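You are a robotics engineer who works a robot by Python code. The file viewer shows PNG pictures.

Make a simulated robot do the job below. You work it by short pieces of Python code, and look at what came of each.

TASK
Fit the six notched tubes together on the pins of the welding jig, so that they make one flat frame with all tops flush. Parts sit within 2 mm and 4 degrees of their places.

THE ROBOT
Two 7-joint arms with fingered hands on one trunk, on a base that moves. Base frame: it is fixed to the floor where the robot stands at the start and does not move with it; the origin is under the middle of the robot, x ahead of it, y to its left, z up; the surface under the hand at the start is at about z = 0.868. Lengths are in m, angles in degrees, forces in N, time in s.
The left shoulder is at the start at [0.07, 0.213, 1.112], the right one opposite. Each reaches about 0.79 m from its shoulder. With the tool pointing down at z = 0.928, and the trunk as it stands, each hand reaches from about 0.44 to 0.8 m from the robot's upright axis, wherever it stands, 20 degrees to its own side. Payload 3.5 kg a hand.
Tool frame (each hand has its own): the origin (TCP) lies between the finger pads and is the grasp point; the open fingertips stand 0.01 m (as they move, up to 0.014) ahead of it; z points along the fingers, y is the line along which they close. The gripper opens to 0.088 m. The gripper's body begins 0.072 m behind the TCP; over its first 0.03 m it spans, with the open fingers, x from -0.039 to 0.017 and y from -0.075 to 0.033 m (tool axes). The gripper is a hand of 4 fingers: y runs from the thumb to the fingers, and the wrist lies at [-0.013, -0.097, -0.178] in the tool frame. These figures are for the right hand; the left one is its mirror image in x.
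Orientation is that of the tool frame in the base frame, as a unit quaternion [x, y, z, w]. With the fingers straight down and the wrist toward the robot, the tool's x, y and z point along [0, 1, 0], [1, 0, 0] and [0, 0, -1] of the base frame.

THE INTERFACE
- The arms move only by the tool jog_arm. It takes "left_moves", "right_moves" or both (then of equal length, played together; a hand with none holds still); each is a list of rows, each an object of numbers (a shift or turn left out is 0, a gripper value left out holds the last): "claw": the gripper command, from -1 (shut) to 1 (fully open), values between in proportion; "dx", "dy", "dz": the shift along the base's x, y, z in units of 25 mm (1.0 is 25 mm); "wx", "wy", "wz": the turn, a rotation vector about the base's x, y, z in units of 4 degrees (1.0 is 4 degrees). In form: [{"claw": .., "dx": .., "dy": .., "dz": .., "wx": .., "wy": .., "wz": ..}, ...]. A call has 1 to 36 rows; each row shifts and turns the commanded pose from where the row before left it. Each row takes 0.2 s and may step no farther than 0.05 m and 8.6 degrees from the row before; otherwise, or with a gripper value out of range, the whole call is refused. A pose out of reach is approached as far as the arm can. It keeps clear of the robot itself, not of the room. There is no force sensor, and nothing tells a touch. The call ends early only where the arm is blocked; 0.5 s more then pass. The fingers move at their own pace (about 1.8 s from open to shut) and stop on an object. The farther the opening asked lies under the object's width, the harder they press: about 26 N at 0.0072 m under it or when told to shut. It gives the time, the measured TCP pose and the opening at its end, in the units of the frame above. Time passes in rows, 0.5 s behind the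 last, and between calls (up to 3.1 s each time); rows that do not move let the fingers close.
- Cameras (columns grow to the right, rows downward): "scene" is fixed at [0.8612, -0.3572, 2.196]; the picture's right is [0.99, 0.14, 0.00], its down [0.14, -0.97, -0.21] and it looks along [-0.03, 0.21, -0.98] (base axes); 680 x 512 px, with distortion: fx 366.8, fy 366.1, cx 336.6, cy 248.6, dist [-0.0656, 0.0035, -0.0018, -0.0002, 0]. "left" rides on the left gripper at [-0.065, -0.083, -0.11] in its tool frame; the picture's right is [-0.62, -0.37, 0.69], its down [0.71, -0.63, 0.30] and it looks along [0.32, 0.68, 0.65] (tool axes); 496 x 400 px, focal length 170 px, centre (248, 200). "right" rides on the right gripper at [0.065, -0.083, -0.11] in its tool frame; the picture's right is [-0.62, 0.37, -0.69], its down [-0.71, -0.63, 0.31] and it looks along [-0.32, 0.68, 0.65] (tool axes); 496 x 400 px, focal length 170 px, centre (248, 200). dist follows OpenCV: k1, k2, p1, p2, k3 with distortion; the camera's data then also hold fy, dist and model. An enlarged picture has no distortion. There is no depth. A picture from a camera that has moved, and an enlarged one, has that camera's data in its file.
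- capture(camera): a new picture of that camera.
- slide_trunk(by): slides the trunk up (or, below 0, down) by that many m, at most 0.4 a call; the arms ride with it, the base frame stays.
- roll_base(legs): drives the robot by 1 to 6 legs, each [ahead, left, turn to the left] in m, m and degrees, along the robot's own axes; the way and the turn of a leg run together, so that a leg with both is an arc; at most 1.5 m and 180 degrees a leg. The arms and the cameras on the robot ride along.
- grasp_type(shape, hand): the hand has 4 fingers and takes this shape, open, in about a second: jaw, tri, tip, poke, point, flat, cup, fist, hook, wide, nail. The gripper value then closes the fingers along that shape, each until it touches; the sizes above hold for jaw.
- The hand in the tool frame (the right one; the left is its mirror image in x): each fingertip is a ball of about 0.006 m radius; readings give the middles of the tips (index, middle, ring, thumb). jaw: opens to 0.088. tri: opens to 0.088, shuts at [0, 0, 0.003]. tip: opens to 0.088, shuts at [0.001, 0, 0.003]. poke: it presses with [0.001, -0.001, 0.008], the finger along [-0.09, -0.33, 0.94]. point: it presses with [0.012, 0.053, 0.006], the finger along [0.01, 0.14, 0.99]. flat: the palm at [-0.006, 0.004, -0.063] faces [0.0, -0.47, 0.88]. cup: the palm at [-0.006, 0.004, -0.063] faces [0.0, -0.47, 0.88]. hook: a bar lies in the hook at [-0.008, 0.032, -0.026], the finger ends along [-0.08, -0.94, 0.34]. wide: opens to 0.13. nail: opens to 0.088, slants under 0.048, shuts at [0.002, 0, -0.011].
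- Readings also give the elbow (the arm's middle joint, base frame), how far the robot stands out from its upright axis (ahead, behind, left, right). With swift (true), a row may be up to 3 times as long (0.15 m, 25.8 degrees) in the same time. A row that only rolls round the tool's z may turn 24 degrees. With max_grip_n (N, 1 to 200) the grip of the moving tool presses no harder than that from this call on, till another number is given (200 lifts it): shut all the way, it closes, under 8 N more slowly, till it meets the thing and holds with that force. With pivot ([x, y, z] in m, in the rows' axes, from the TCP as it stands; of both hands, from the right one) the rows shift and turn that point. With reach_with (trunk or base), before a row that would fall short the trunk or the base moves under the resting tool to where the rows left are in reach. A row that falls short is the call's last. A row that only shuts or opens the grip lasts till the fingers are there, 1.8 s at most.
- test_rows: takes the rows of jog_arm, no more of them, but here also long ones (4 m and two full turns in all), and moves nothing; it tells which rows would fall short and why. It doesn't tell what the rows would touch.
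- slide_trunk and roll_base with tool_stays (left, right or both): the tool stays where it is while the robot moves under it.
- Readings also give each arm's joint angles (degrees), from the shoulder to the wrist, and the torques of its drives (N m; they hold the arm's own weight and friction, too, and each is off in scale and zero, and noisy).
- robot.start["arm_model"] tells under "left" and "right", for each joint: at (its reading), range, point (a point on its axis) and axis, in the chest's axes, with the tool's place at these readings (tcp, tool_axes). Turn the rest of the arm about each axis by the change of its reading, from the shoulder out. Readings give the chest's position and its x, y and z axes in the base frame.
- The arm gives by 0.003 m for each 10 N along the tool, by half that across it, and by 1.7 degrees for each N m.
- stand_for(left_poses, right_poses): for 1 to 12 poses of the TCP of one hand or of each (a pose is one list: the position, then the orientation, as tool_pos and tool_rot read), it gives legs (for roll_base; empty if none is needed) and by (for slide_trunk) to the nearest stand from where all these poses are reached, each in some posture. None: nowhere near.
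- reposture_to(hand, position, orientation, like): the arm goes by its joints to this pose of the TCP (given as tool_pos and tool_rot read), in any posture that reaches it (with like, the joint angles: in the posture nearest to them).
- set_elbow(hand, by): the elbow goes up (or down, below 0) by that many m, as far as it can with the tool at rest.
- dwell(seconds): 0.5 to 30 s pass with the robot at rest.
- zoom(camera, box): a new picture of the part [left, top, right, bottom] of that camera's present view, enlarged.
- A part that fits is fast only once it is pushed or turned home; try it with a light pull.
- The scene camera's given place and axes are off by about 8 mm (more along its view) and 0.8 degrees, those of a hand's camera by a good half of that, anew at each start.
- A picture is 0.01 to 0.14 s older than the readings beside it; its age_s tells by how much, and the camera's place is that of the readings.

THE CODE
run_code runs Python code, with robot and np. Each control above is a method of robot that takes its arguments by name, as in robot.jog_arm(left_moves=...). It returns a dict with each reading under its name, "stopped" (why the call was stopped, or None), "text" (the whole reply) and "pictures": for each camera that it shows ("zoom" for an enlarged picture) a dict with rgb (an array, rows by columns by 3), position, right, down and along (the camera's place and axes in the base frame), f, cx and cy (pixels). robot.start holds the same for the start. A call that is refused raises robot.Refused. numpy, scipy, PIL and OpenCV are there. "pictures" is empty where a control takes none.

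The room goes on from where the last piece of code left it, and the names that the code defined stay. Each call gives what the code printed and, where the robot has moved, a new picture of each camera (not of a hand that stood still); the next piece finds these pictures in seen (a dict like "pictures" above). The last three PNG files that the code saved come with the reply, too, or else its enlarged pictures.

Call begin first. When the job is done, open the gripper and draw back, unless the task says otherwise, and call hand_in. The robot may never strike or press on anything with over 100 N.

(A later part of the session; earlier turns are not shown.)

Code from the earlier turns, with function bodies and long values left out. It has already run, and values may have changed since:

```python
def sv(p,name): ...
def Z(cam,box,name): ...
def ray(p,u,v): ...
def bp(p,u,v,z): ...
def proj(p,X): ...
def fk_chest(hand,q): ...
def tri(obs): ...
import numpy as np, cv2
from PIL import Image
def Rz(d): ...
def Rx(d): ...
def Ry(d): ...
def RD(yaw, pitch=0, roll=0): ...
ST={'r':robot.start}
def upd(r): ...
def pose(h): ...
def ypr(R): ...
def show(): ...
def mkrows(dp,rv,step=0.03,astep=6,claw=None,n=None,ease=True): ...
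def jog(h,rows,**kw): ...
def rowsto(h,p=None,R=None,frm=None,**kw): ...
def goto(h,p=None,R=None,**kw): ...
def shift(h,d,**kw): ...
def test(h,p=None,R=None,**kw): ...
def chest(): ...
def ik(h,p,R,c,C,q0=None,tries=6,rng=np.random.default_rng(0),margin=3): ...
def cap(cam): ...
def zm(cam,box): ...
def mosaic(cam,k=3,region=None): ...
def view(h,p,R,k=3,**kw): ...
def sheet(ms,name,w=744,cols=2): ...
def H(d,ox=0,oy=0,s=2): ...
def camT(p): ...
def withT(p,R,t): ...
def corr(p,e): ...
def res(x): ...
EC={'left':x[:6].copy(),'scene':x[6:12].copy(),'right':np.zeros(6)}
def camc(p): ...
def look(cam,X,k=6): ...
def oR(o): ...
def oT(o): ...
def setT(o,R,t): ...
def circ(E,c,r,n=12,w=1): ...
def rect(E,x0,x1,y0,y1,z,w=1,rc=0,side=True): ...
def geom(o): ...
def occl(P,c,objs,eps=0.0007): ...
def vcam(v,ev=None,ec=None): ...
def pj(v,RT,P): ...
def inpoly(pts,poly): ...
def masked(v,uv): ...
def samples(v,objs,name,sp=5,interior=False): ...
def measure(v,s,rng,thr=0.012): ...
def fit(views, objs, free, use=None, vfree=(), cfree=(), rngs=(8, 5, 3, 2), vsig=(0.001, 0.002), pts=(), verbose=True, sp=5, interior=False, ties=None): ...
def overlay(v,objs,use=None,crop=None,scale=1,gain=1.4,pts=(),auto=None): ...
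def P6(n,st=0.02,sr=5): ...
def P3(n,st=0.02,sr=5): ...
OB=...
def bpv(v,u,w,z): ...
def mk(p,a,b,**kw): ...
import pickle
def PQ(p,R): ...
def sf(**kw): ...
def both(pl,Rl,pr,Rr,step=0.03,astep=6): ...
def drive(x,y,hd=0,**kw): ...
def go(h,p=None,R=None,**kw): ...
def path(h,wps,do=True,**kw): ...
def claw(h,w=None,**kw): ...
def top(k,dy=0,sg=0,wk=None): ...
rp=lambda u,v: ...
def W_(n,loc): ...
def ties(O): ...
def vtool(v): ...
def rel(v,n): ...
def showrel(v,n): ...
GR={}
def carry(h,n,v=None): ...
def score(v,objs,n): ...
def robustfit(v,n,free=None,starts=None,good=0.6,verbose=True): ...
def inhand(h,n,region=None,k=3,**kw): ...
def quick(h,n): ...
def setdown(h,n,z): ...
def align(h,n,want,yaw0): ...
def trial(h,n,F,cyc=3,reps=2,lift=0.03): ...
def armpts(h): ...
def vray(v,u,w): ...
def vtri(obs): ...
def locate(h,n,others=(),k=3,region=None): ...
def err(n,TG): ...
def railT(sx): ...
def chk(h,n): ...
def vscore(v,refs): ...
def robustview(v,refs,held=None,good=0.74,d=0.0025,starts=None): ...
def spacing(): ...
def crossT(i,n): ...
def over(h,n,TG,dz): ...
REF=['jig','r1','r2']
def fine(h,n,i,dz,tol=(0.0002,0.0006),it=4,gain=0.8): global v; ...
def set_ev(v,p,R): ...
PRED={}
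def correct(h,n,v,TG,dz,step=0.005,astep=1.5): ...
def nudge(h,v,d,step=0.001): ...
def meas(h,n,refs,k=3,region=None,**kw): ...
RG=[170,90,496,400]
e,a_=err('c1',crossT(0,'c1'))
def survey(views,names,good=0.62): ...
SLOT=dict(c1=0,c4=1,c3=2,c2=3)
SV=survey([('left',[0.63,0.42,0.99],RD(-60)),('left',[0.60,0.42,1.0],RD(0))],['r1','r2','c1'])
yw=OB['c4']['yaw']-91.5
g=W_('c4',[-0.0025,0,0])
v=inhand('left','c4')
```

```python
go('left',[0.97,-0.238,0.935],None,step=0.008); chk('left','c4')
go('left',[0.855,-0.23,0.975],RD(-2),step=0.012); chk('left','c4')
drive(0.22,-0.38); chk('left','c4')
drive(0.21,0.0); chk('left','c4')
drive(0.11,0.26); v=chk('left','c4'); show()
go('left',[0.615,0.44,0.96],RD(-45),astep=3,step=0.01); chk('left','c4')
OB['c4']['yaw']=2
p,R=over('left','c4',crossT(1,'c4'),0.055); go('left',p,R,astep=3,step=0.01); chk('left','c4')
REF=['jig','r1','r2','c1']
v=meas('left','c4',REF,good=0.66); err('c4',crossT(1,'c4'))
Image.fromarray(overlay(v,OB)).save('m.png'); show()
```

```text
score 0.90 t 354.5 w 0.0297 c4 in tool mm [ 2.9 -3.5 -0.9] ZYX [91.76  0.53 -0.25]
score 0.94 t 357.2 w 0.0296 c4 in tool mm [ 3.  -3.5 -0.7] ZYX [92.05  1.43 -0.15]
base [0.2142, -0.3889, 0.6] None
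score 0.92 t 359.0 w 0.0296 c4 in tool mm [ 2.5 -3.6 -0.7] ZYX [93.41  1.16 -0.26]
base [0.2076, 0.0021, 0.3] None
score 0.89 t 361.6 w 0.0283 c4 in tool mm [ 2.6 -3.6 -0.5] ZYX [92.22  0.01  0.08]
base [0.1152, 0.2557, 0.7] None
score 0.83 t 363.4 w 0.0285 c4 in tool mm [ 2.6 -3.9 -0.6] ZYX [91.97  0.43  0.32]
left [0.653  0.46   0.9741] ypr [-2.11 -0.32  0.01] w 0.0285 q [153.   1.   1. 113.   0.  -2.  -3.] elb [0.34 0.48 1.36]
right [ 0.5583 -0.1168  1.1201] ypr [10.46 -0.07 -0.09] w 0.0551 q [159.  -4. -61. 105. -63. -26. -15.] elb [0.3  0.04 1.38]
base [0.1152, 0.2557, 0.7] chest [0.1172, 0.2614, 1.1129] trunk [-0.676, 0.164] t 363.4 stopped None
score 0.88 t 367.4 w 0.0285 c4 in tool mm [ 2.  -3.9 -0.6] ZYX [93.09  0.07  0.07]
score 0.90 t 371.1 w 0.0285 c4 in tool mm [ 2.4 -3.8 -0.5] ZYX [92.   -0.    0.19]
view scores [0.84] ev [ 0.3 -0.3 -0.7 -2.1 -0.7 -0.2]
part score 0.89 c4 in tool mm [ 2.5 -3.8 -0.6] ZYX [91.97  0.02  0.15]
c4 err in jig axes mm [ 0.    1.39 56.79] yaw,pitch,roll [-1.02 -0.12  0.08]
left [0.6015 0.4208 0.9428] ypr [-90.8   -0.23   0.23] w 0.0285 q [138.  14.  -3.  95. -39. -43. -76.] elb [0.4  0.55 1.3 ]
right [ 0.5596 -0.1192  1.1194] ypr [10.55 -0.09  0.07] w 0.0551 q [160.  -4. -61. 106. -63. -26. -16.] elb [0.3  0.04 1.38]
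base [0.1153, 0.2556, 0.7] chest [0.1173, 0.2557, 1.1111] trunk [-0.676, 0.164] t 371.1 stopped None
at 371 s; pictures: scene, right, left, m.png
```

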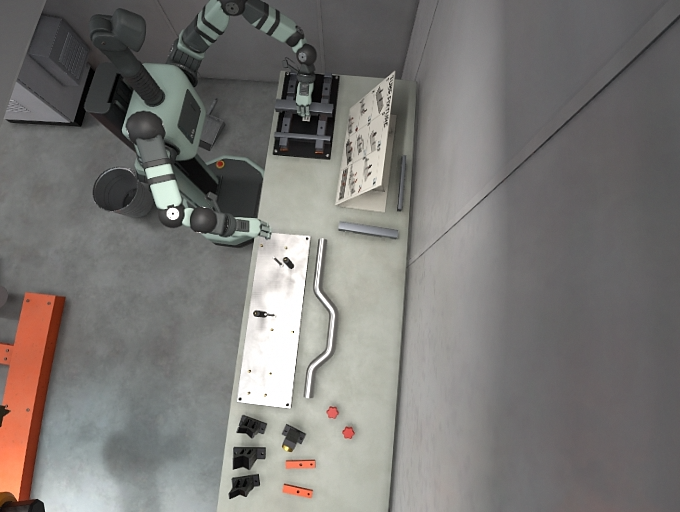

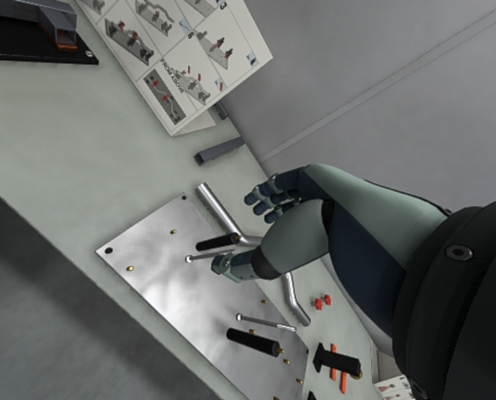

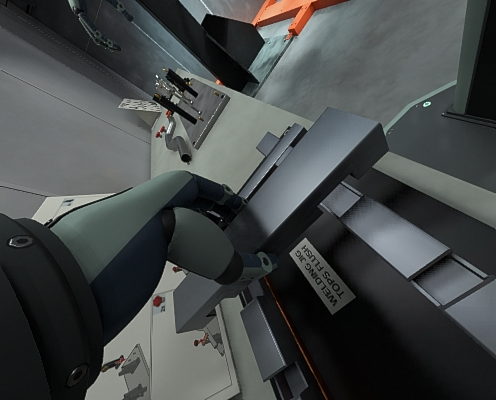

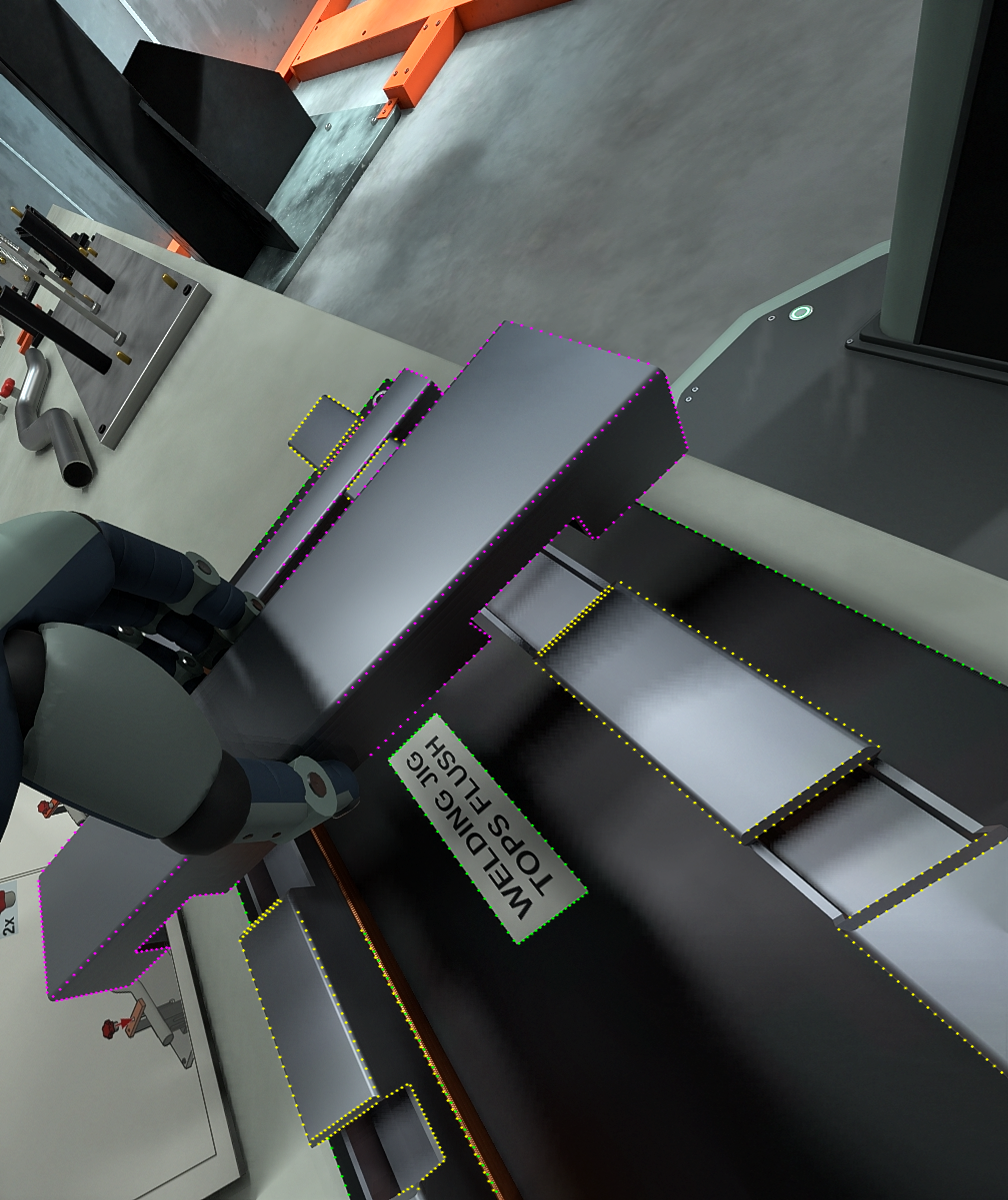

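```python
def fine(h,n,i,dz,tol=(0.00022,0.0006),it=5):
    global v
    for k in range(it):
        e,a_=err(n,crossT(i,n))
        if k>0 and abs(e[0])<tol[0] and abs(e[1])<tol[1] and abs(a_[0])<0.5 and abs(a_[1])<0.6 and abs(e[2]-dz)<0.0016: return True
        correct(h,n,v,crossT(i,n),dz,step=0.003)
        v=meas(h,n,REF,good=0.64,region=RG if h=='left' else [0,90,326,400])
        if v['vs']<0.56 or v['score']<0.65: print('poor fit'); return False
    e,a_=err(n,crossT(i,n)); return abs(e[0])<tol[0] and abs(e[1])<tol[1]
def joint(h,n,name='z1.png'):
    sg=1 if abs(OB[n]['yaw'])<90 else -1
    w=look(h,W_(n,[-0.07*sg,sg*OB[n]['W']/2*(1 if h=='left' else -1),-0.008]),6); w['ev']=v['ev']
    sheet([overlay(v,OB,gain=1.8),overlay(w,OB,use=[n,'r1'],scale=1.8,gain=1.8)],name,w=890)
correct('left','c4',v,crossT(1,'c4'),0.034); v=meas('left','c4',REF,good=0.66,region=RG)
ok=fine('left','c4',1,0.0185); print(ok); joint('left','c4')
```

```text
move mm [  0.12  -1.43 -22.78] deg [-0.09  0.12  1.02]
view scores [0.81] ev [ 0.9  0.1 -1.1 -1.   0.   1.1]
part score 0.90 c4 in tool mm [ 2.4 -3.9 -0.6] ZYX [92.16  0.13  0.15]
c4 err in jig axes mm [ 0.26  0.59 33.85] yaw,pitch,roll [0.29 0.24 0.06]
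move mm [ -0.25  -0.59 -15.36] deg [-0.05 -0.25 -0.29]
view scores [0.75] ev [ 1.3 -0.2 -1.4 -0.4  1.3  0.4]
part score 0.86 c4 in tool mm [ 1.9 -3.9 -0.5] ZYX [93.19  0.52  0.01]
c4 err in jig axes mm [-0.07  0.54 19.24] yaw,pitch,roll [ 0.81  0.25 -0.11]
move mm [ 0.04 -0.5  -0.76] deg [ 0.12 -0.25 -0.81]
view scores [0.77] ev [-0.4 -0.8 -0.4  1.3 -0.3  0.4]
part score 0.85 c4 in tool mm [ 1.9 -3.9 -0.6] ZYX [93.18  0.08  0.09]
c4 err in jig axes mm [-0.29 -0.65 18.1 ] yaw,pitch,roll [-0.04 -0.47 -0.01]
move mm [0.26 0.66 0.42] deg [-0.    0.47  0.04]
view scores [0.75] ev [ 0.4  0.6  0.1  0.9  0.6 -0.8]
part score 0.86 c4 in tool mm [ 1.9 -3.9 -0.5] ZYX [93.18  0.2   0.04]
c4 err in jig axes mm [ 0.28  0.44 18.17] yaw,pitch,roll [-0.02  0.24 -0.17]
move mm [-0.26 -0.45  0.31] deg [ 0.18 -0.24  0.02]
view scores [0.76] ev [ 0.1  0.  -1.   1.8 -1.   2.5]
part score 0.87 c4 in tool mm [ 2.  -3.9 -0.5] ZYX [93.01 -0.02  0.11]
c4 err in jig axes mm [-0.42  0.17 18.11] yaw,pitch,roll [-0.21 -0.33 -0.08]
move mm [ 0.44 -0.16  0.4 ] deg [0.06 0.34 0.21]
view scores [0.77] ev [ 0.7  1.3 -0.6 -1.8 -0.4 -0.1]
part score 0.87 c4 in tool mm [ 2.  -3.9 -0.5] ZYX [92.98 -0.06  0.12]
c4 err in jig axes mm [ 0.21 -0.79 18.14] yaw,pitch,roll [ 0.16 -0.17  0.3 ]
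False
at 377 s; pictures: scene, left, z1.png
```

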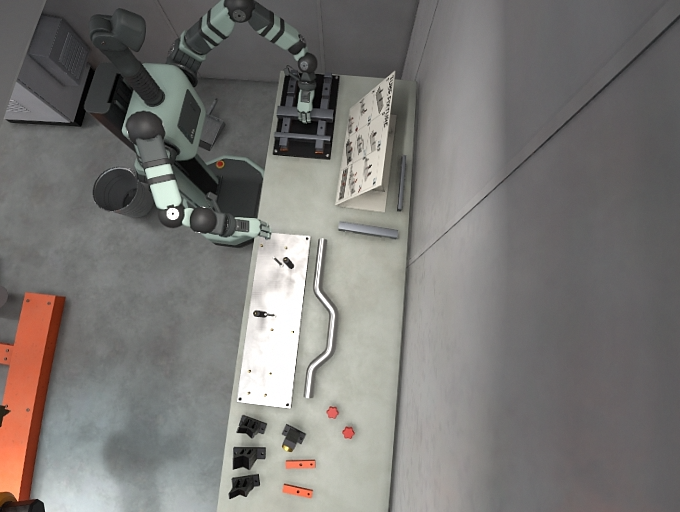

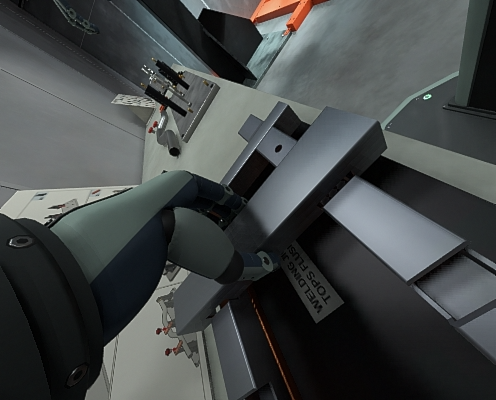

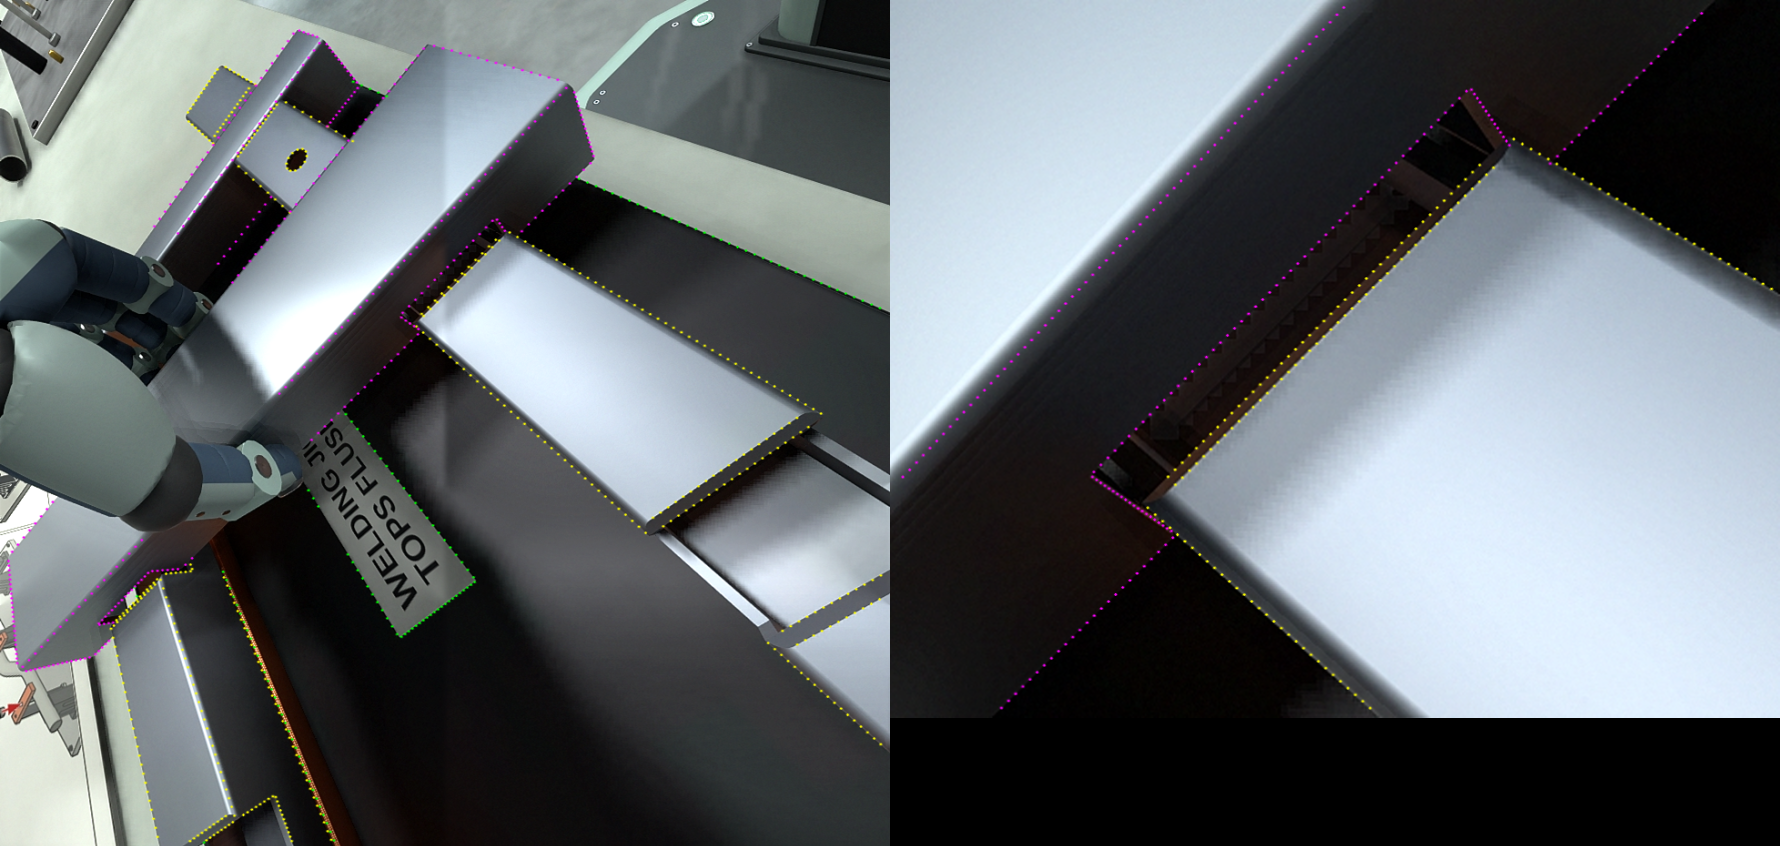

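```python
nudge('left',v,[-0.0001,0.0004,-0.007])
v=meas('left','c4',REF,good=0.64,region=RG); e,a_=err('c4',crossT(1,'c4'))
if e[2]<0.013 and abs(a_[1])<1.0:
    nudge('left',v,[-e[0]/2,-e[1]/2,-e[2]-0.0005],step=0.0015)
    v=meas('left','c4',REF,good=0.6,region=RG); e,a_=err('c4',crossT(1,'c4'))
joint('left','c4')
```

```text
view scores [0.71] ev [ 0.2 -0.4 -0.7  1.4  0.4  0. ]
part score 0.88 c4 in tool mm [ 2.2 -3.9 -0.6] ZYX [92.69  0.25  0.17]
c4 err in jig axes mm [ 0.39 -0.   11.86] yaw,pitch,roll [-0.16  0.17  0.25]
view scores [0.65] ev [0.3 1.1 0.2 0.9 0.1 0.1]
part score 0.84 c4 in tool mm [ 1.9 -3.8 -0.4] ZYX [92.86  0.03  0.12]
c4 err in jig axes mm [ 0.11  0.04 -0.22] yaw,pitch,roll [ 0.05 -0.11  0.19]
at 381 s; pictures: scene, left, z1.png
```

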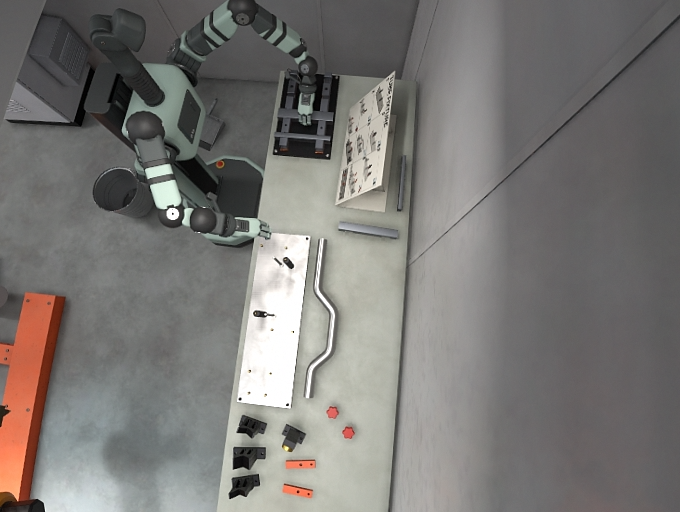

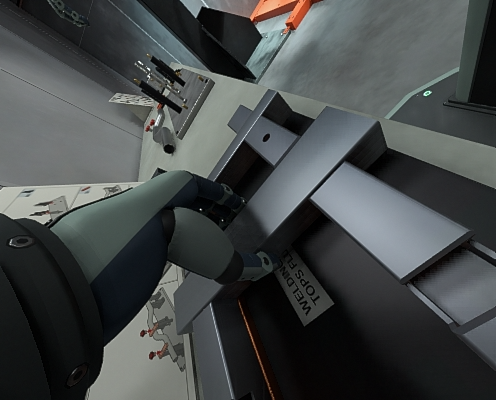

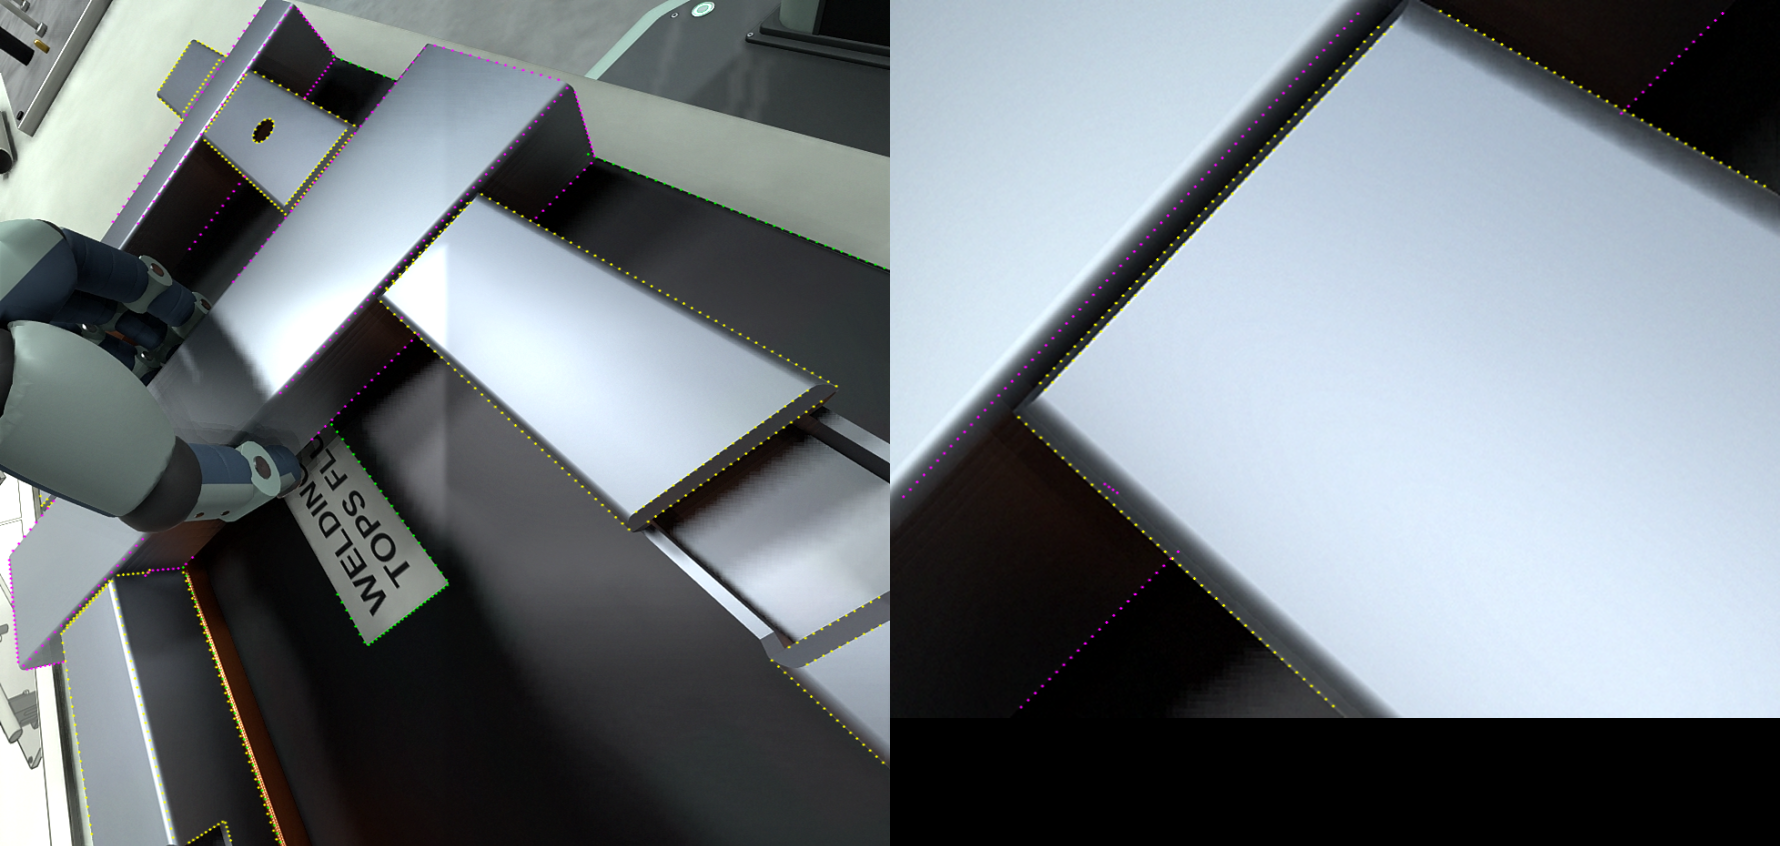

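```python
claw('left',0.06); shift('left',[0,0,0.05],step=0.01)
SV=survey([('left',[0.62,0.50,0.99],RD(-60)),('left',[0.60,0.47,1.0],RD(0))],['r1','r2','c1','c4'])
for n in ('c1','c4'): OB[n].update(z=0.8876,pit=0,rol=0)
Image.fromarray(overlay(SV[1],OB,crop=[600,100,1488,1200])).save('m.png')
go('left',[0.62,0.36,1.03],RD(-50))
drive(0.17,-0.03); show()
claw('left',0.05)
Rt=Ry(-25)@RD(-91.3)
path('left',[([0.74,0.0,0.97],Rt),([0.80,0.0,0.91],Rt),([0.815,0.0,0.868],Rt),([0.63,0.0,0.868],Rt),([0.63,0.0,0.93],Rt),([0.72,0,0.93],RD(-92)),([0.72,0,0.864],RD(-92))],do=False,step=0.045,astep=8)
```

```text
left width 0.0633 [[-0.0049, 0.035, 0.0035], [0.0098, 0.0358, 0.0027], [0.0232, 0.0369, 0.0001], [-0.0001, -0.0369, 0.0026]]
[0.6197 0.5004 0.9908] [-59.73   0.06  -0.22]
view scores [0.73] ev [ 1.   0.3 -0.4  1.2  0.8 -0.4]
[0.6002 0.4698 1.0004] [-0.16  0.16  0.16]
view scores [0.71] ev [ 0.   0.5 -0.8  0.2 -0.7 -0.6]
r1 err in jig axes mm [ 0.15  0.39 -0.45] yaw,pitch,roll [-0.1  0.   0. ]
r2 err in jig axes mm [ 0.25  0.42 -0.45] yaw,pitch,roll [-0.09  0.    0.  ]
r2 in r1 frame at holes [array([   0.27, -140.13,    0.  ]), array([   0.27, -140.1 ,    0.  ]), array([   0.27, -140.07,    0.  ])]
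c1 err in jig axes mm [-0.41  0.28 -0.35] yaw,pitch,roll [ 0.04 -0.12  0.04]
c4 err in jig axes mm [ 0.31  0.12 -0.41] yaw,pitch,roll [-0.12 -0.2  -0.21]
base [0.1704, -0.0274, 0.5] None
left [0.6716 0.0771 1.0294] ypr [-50.01  -0.28  -0.23] w 0.0623 q [156.   5.   4. 107. -23. -22. -36.] elb [0.38 0.21 1.37]
right [ 0.6122 -0.4026  1.1196] ypr [10.71 -0.09  0.07] w 0.0551 q [160.  -4. -61. 106. -63. -26. -15.] elb [ 0.35 -0.24  1.39]
base [0.1704, -0.0274, 0.5] chest [0.1706, -0.0289, 1.1131] trunk [-0.676, 0.164] t 393.9 stopped None
left width 0.0475 [[-0.005, 0.0306, 0.0044], [0.0086, 0.0303, 0.0042], [0.0249, 0.0311, 0.0009], [0.0001, -0.029, 0.0032]]
26 every row is in reach
left fingertips at the last pose, as now bent (base frame): [[0.714, -0.031, 0.86], [0.728, -0.031, 0.86], [0.743, -0.033, 0.864], [0.721, 0.028, 0.861]]
at 395 s; pictures: scene, right, left, m.png
```

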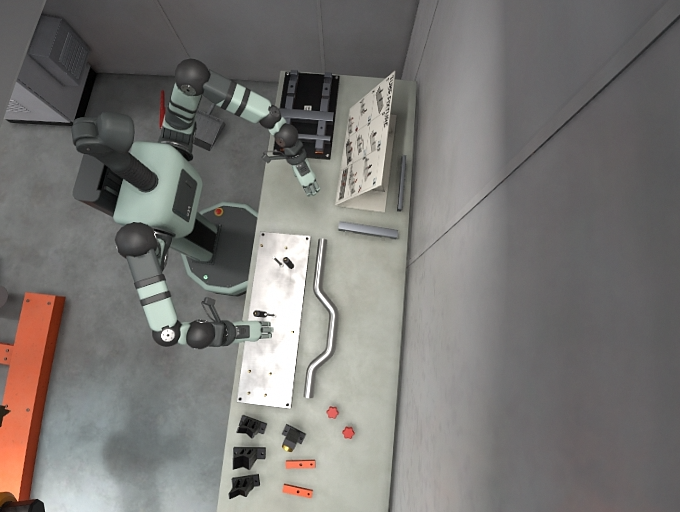

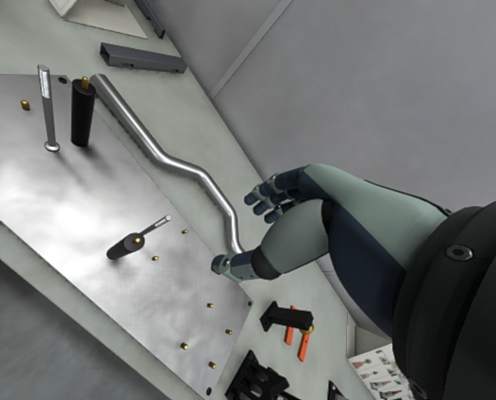

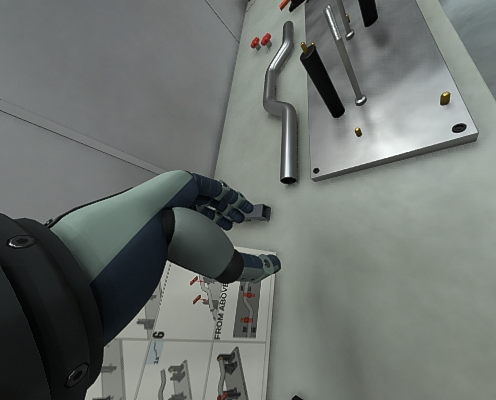

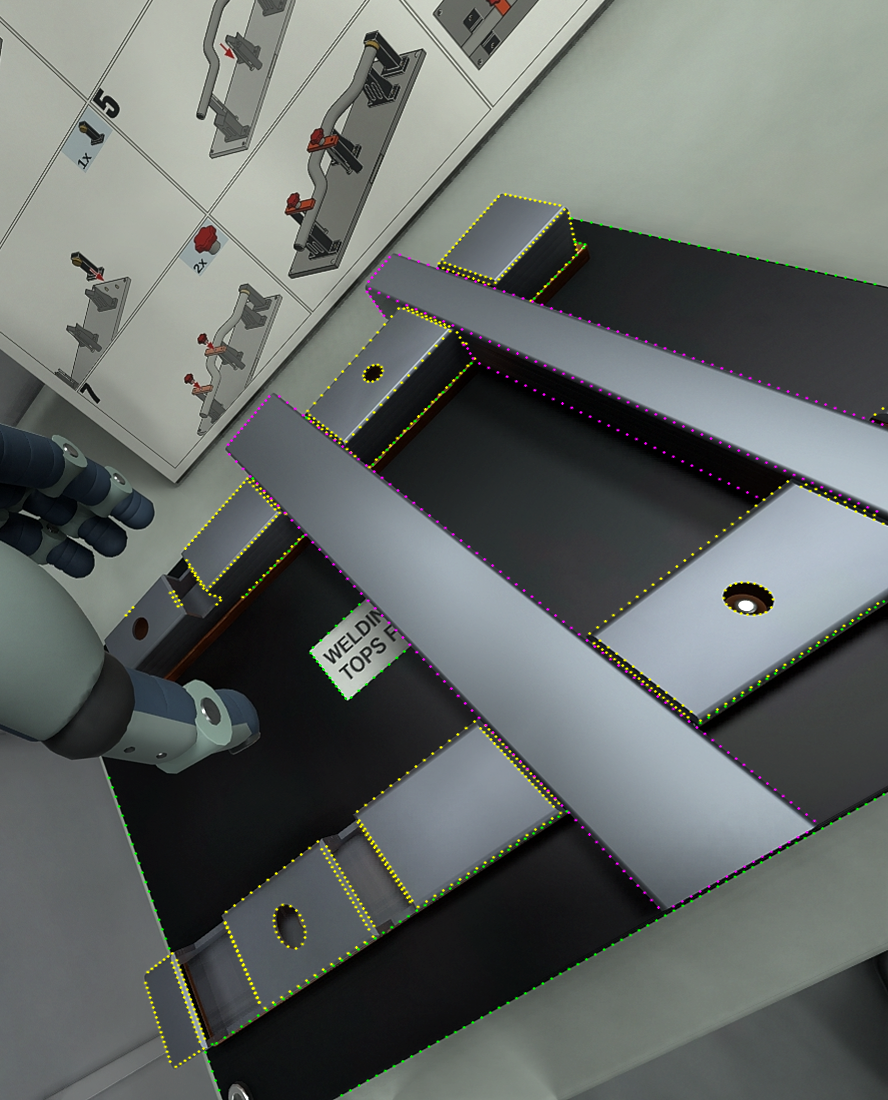

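```python
lib6=r'''
def handpts(h,p,R):
    sg=1 if h=='left' else -1; P=[]
    for x in (-0.02,0.01,0.039):
        for y,z in ((-0.075,-0.072),(0.033,-0.072),(-0.075,-0.102),(0.033,-0.102),(0.05,-0.03),(0.045,0.0),(-0.045,0.0),(-0.06,-0.04)): P.append((sg*x,y,z,0.0))
    for t in np.linspace(0,1,4): P.append((sg*0.012,-0.04-0.057*t,-0.10-0.078*t,0.045))
    P.append((-sg*0.065,-0.083,-0.11,0.028)); P.append((-sg*0.055,-0.10,-0.15,0.03))
    P=np.array(P); return np.c_[P[:,:3]@R.T+p,P[:,3]]
def armcaps(h,q,c,C):
    J=fk_chest(h,q)[2]@C.T+c; P=[]
    for a,b,r in ((1,3,0.065),(3,4,0.055),(4,5,0.05),(5,6,0.045)):
        for t in np.linspace(0,1,6): P.append(np.r_[J[a]*(1-t)+J[b]*t,r])
    return np.array(P)
def d_slab(P,A,B,y0,y1):
    A=np.array(A);B=np.array(B); d=B-A; t=np.clip(((P[:,[0,2]]-A)@d)/(d@d),0,1); e=np.linalg.norm(P[:,[0,2]]-A-t[:,None]*d,axis=1)
    return np.hypot(e,np.maximum(0,np.maximum(y0-P[:,1],P[:,1]-y1)))-P[:,3]
def clear(P):
    o={'board':d_slab(P,(0.773,0.855),(0.923,1.118),0.080,0.502).min(),'strut':d_slab(P,(0.962,0.855),(0.905,1.085),0.15,0.45).min(),
       'wall':(1.066-0.037*(P[:,1]+0.12)-P[:,0]-P[:,3]).min()}
    ds=[]
    for x,y in ((0.646,-0.176),(0.608,-0.176),(0.613,-0.362),(0.575,-0.362)):
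        ds.append((np.hypot(np.hypot(P[:,0]-x,P[:,1]-y),np.maximum(0,P[:,2]-1.02))-0.012-P[:,3]).min())
    o['posts']=min(ds); o['low']=(P[:,2]-P[:,3])[P[:,3]>0].min()-0.85
    return {k:int(round(v*1000)) for k,v in o.items()}
def clearnow(h):
    c,C=chest(); print('hand',clear(handpts(h,*pose(h))),'arm',clear(armcaps(h,ST['r'][h+'_joint angles'],c,C)))
'''
open('lib6.py','w').write(lib6); exec(lib6)
for p in ([0.74,0,0.97],[0.80,0,0.91],[0.812,0,0.869]): print(p,clear(handpts('left',np.array(p),Rt)))
print(clear(handpts('left',np.array([0.72,0,0.864]),RD(-92))),clear(handpts('left',np.array([0.72,0,0.95]),RD(-92))))
path('left',[([0.74,0.0,0.97],Rt),([0.795,0.0,0.905],Rt)],step=0.02,astep=5); clearnow('left'); show()
v=locate('left','c2')
Image.fromarray(overlay(v,OB,use=['c2'])).save('m.png')
```

```text
[0.74, 0, 0.97] {'board': 72, 'strut': 179, 'wall': 284, 'posts': 129, 'low': 165}
[0.8, 0, 0.91] {'board': 25, 'strut': 130, 'wall': 224, 'posts': 158, 'low': 105}
[0.812, 0, 0.869] {'board': 10, 'strut': 126, 'wall': 212, 'posts': 165, 'low': 64}
{'board': 39, 'strut': 138, 'wall': 278, 'posts': 125, 'low': 69} {'board': 68, 'strut': 138, 'wall': 278, 'posts': 125, 'low': 155}
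hand {'board': 26, 'strut': 137, 'wall': 229, 'posts': 155, 'low': 98} arm {'board': 66, 'strut': 134, 'wall': 266, 'posts': 203, 'low': 138}
left [ 0.7943 -0.0005  0.9037] ypr [-91.29   0.52  25.18] w 0.0519 q [120.  -4.   6.  71. -34. -18. -75.] elb [0.5  0.17 1.24]
right [ 0.6126 -0.4021  1.1197] ypr [10.71 -0.09  0.07] w 0.0551 q [160.  -4. -61. 106. -63. -26. -16.] elb [ 0.36 -0.24  1.38]
base [0.1704, -0.0275, 0.5] chest [0.1705, -0.0277, 1.1128] trunk [-0.676, 0.164] t 398.9 stopped None
c2 score 0.81 pos [906.5  -2.6 866.1] ypr [-1.28 -0.15  0.22]
c2 in tool mm [84.6  0.9 82.4] ZYX [90.05 25.05 -0.4 ]
at 399 s; pictures: scene, left, m.png
```

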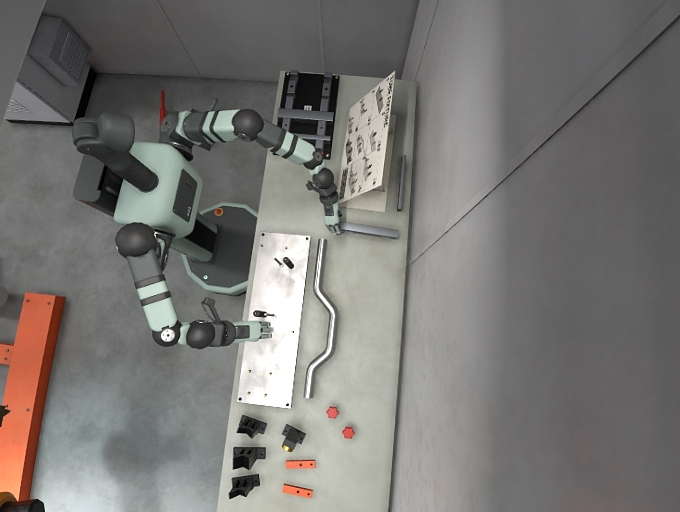

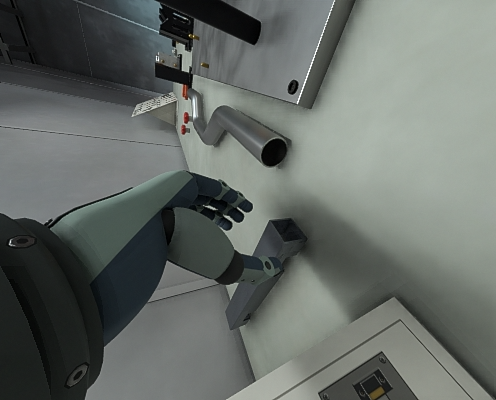

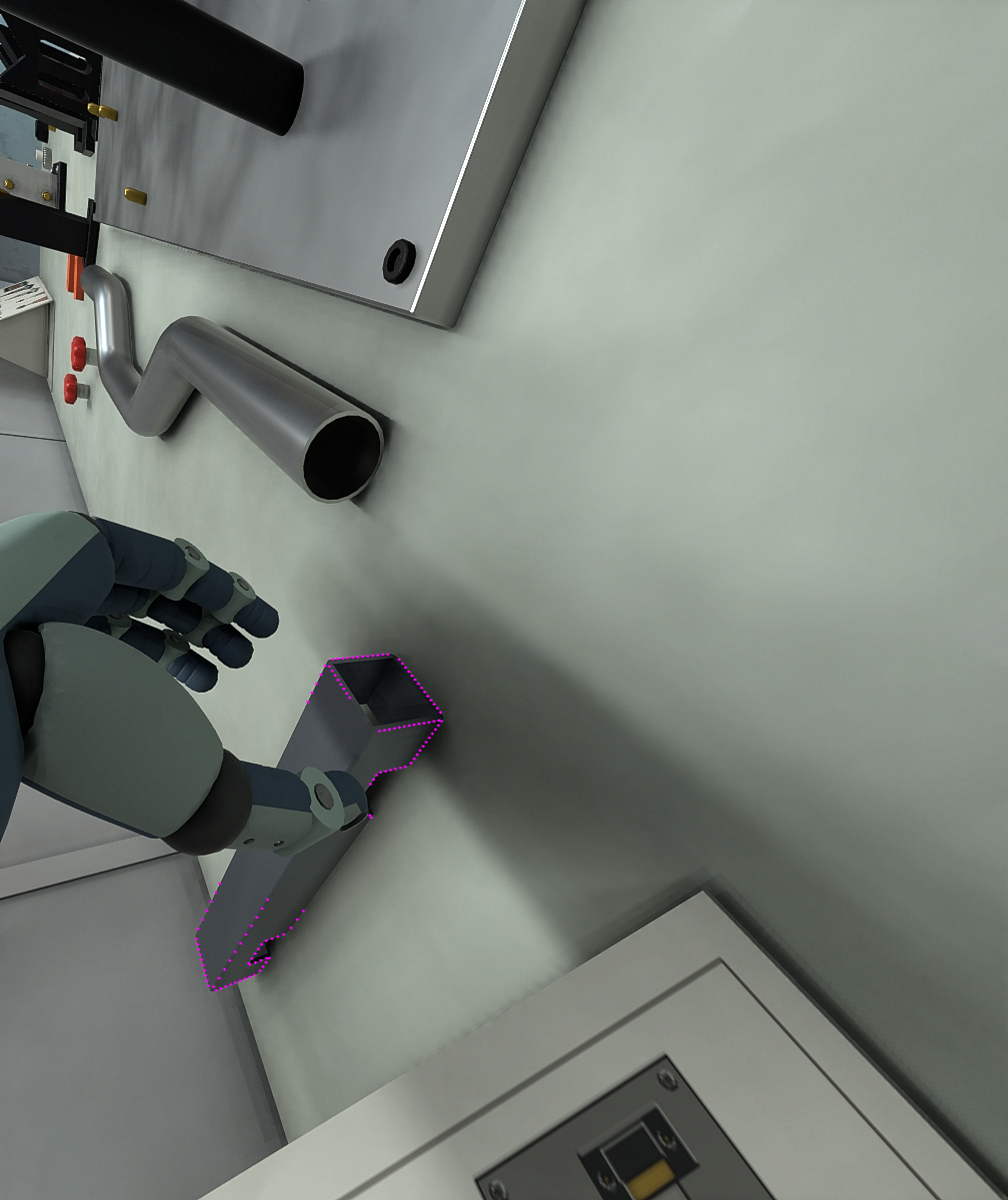

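```python
g=W_('c2',[-0.098,0,0.004]); p,Q=vtool(v); print(g,p)
nudge('left',v,g-p,step=0.006); PRED.clear(); clearnow('left')
claw('left',max_grip_n=9); upd(robot.dwell(seconds=0.8)); print(ST['r']['left_gripper_width'])
v=quick('left','c2') if False else None
shift('left',[-0.05,0.002,0.0],step=0.006)
z=zm('scene',[300,190,410,272]); z['cam']='scene'; sv(z,'z1.png'); print(ST['r']['left_gripper_width'])
if ST['r']['left_gripper_width']>0.015:
    shift('left',[-0.14,0.012,0.0],step=0.01)
    claw('left',0.05); shift('left',[-0.015,0,0.05],step=0.012)
show()
```

```text
[ 0.8085 -0.0005  0.8699] [0.7949 0.0004 0.9046]
hand {'board': 13, 'strut': 130, 'wall': 215, 'posts': 163, 'low': 64} arm {'board': 38, 'strut': 126, 'wall': 253, 'posts': 208, 'low': 104}
left width 0.0233 [[-0.0053, 0.0158, 0.0028], [0.0087, 0.0153, 0.0029], [0.024, 0.0179, 0.0001], [0.0, -0.0222, 0.003]]
0.0232
0.0229
left width 0.0511 [[-0.0048, 0.0309, 0.0033], [0.0099, 0.031, 0.003], [0.0235, 0.0308, -0.0001], [-0.0001, -0.0323, 0.0026]]
left [0.6024 0.012  0.9201] ypr [-91.29   0.52  25.29] w 0.0516 q [147.  -6.   4. 126. -37.   7. -88.] elb [0.42 0.15 1.34]
right [ 0.6127 -0.4021  1.1196] ypr [10.71 -0.09  0.07] w 0.0551 q [160.  -4. -61. 106. -63. -26. -15.] elb [ 0.36 -0.24  1.38]
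base [0.1704, -0.0275, 0.5] chest [0.1708, -0.0282, 1.1127] trunk [-0.676, 0.164] t 412.4 stopped None
at 412 s; pictures: scene, left, z1.png
```

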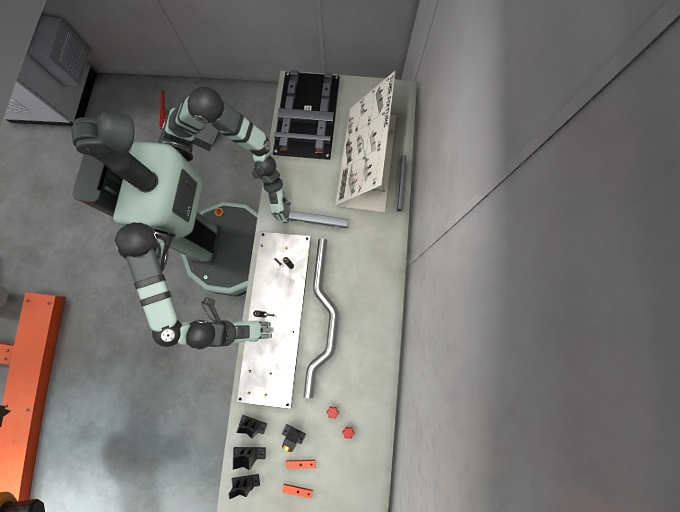

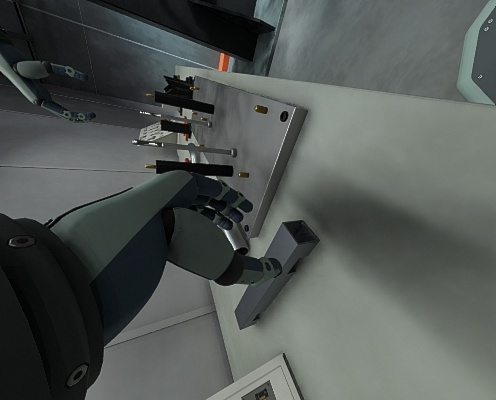

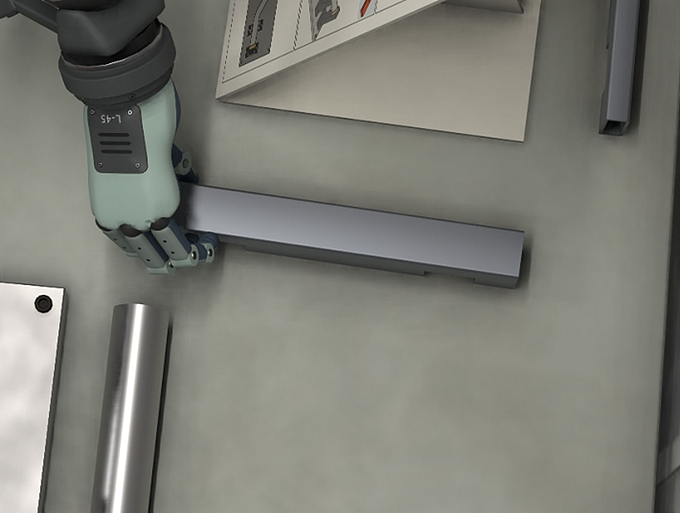

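```python
def scenefit(n,box,starts=None):
    s=mosaic('scene',6,box); OB[n].update(z=0.8655,pit=0,rol=0); robustfit(s,n,free=P3(n,0.01,5),starts=starts,good=0.7); return s
OB['c2'].update(x=0.717,y=0.008,yaw=-2)
s=scenefit('c2',[275,190,360,250])
yw=OB['c2']['yaw']-91.5; g=W_('c2',[-0.0025,0,0])
path('left',[([0.66,g[1],0.94],RD(yw,0,0)),([g[0],g[1],0.93],RD(yw)),([g[0],g[1],0.905],RD(yw))],step=0.015,astep=5); clearnow('left')
v=locate('left','c2')
v=align('left','c2',[0.0025,-0.001,0.006],91.5)
v=align('left','c2',[0.0025,-0.0015,-0.0005],91.5)
claw('left',max_grip_n=15); upd(robot.dwell(seconds=0.8)); v=quick('left','c2')
shift('left',[0,0,0.015],step=0.003); v=quick('left','c2')
shift('left',[-0.005,0,0.015],step=0.003); v=inhand('left','c2'); print(ST['r']['left_fingertips'])
Image.fromarray(overlay(v,OB,use=['c2'])).save('m.png')
```

```text
c2 score 0.78 pos [717.3  14.4 865.5] ypr [-0.85  0.    0.  ]
hand {'board': 44, 'strut': 130, 'wall': 278, 'posts': 137, 'low': 110} arm {'board': 84, 'strut': 129, 'wall': 277, 'posts': 211, 'low': 144}
c2 score 0.78 pos [717.7  13.  864.6] ypr [-0.49 -1.02  0.1 ]
c2 in tool mm [ 0.   0.9 39.9] ZYX [91.6  -1.26 -0.09]
score 0.96 t 417.9 w 0.0516 c2 in tool mm [ 3.4 -0.9  4.3] ZYX [91.14 -0.13 -0.55]
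score 0.95 t 418.7 w 0.0516 c2 in tool mm [ 2.6 -0.8  0.1] ZYX [91.69 -0.18 -0.53]
left width 0.0227 [[-0.0061, 0.0177, 0.004], [0.0092, 0.0171, 0.0033], [0.0225, 0.0161, 0.0], [-0.0002, -0.021, 0.0031]]
score 0.95 t 421.4 w 0.022 c2 in tool mm [ 2.5 -1.6  0. ] ZYX [92.08 -0.14 -0.57]
score 0.90 t 422.8 w 0.0219 c2 in tool mm [ 2.5 -1.8 -0.1] ZYX [93.11  0.84 -0.53]
c2 score 0.78 pos [712.   15.2 893.9] ypr [0.15 0.39 0.19]
c2 in tool mm [ 1.8 -1.2  0.9] ZYX [92.78  0.1  -0.04]
[[-0.0047, 0.0166, 0.0029], [0.0091, 0.0158, 0.0029], [0.0225, 0.0161, 0.0], [0.0005, -0.0209, 0.0013]]
at 424 s; pictures: scene, left, m.png
```

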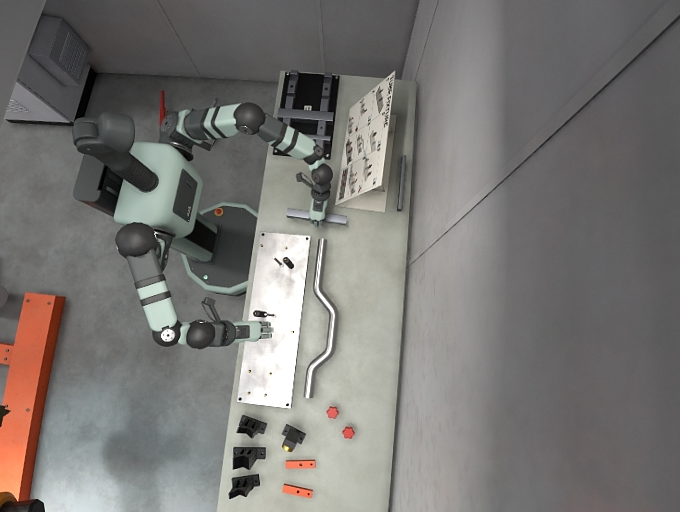

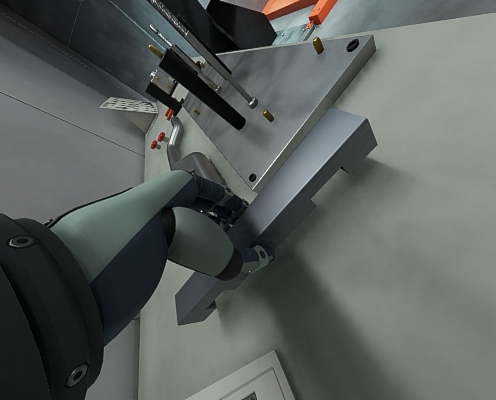

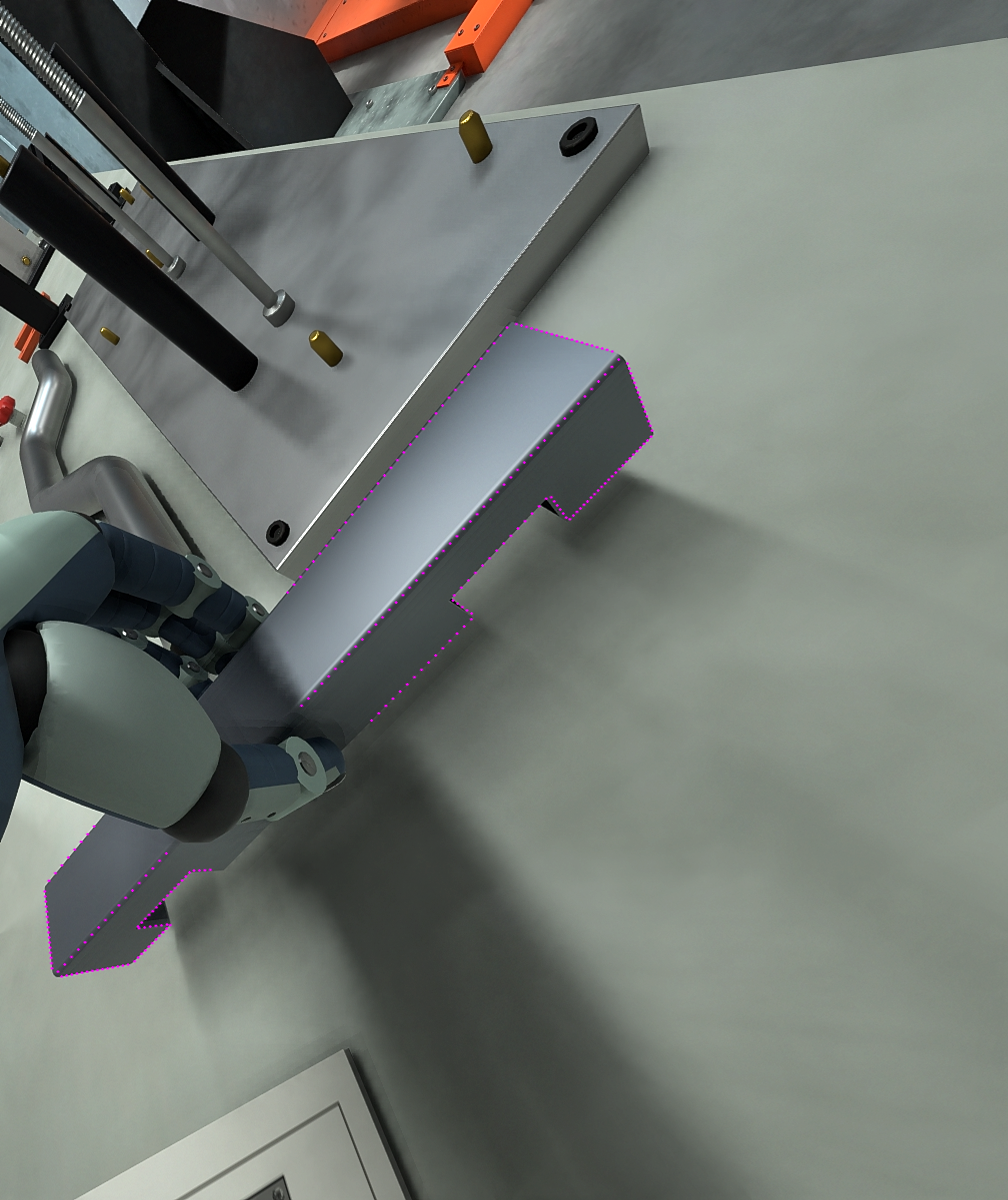

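```python
def meas(h,n,refs,k=3,region=None,pgood=0.86,**kw):
    v=mosaic(h,k,region or ([160,0,496,400] if h=='left' else [0,0,336,400]))
    if h in PRED: set_ev(v,*PRED.pop(h))
    carry(h,n,v); v['use']=[n]
    sc=robustfit(v,n,verbose=False,good=pgood,starts=[(0,0,0),(0,0,.001),(0,.001,0),(0,-.001,0),(0,0,-.001),(0,.0025,0),(0,-.0025,0)]); GR[n]=rel(v,n)
    v['vs']=robustview(v,refs,held=n,d=0.0015,**kw); v['use']=list(refs)+[n]; v['score']=sc
    print('part score %.2f'%sc,end=' '); showrel(v,n)
    return v
go('left',[0.65,0.02,0.955],None,step=0.008); chk('left','c2')
go('left',[0.635,0.12,0.958],RD(-90),step=0.01); chk('left','c2')
drive(0.135,0.42); chk('left','c2'); show()
p,R=over('left','c2',crossT(3,'c2'),0.05); go('left',p,R,astep=3,step=0.008)
REF=['jig','r1','r2','c1','c4']
v=meas('left','c2',REF,good=0.66); err('c2',crossT(3,'c2'))
Image.fromarray(overlay(v,OB)).save('m.png')
```

```text
score 0.93 t 427.1 w 0.0204 c2 in tool mm [ 2.5 -1.9  0.6] ZYX [92.39 -0.25 -0.53]
score 0.94 t 430.0 w 0.0203 c2 in tool mm [ 2.5 -1.9  0.7] ZYX [92.46 -0.28 -0.55]
base [0.1322, 0.4183, 0.3] None
score 0.89 t 432.9 w 0.0208 c2 in tool mm [ 2.2 -1.9  0.5] ZYX [92.23 -1.19 -0.98]
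left [0.5973 0.5647 0.9574] ypr [-90.    -0.11  -0.23] w 0.0208 q [142.  10.  -7. 101. -44. -39. -72.] elb [0.4  0.69 1.32]
right [0.5766 0.0402 1.1202] ypr [10.71 -0.09  0.07] w 0.0551 q [160.  -4. -61. 106. -63. -26. -16.] elb [0.32 0.2  1.39]
base [0.1322, 0.4183, 0.3] chest [0.1351, 0.414, 1.1124] trunk [-0.676, 0.164] t 432.9 stopped None
view scores [0.83] ev [ 0.7  1.  -0.1  1.5 -1.2 -2.1]
part score 0.87 c2 in tool mm [ 2.2 -1.9  0.5] ZYX [92.25 -1.25 -0.85]
c2 err in jig axes mm [-0.33  1.86 51.57] yaw,pitch,roll [ 0.08 -0.28 -0.07]
at 435 s; pictures: scene, right, left, m.png
```

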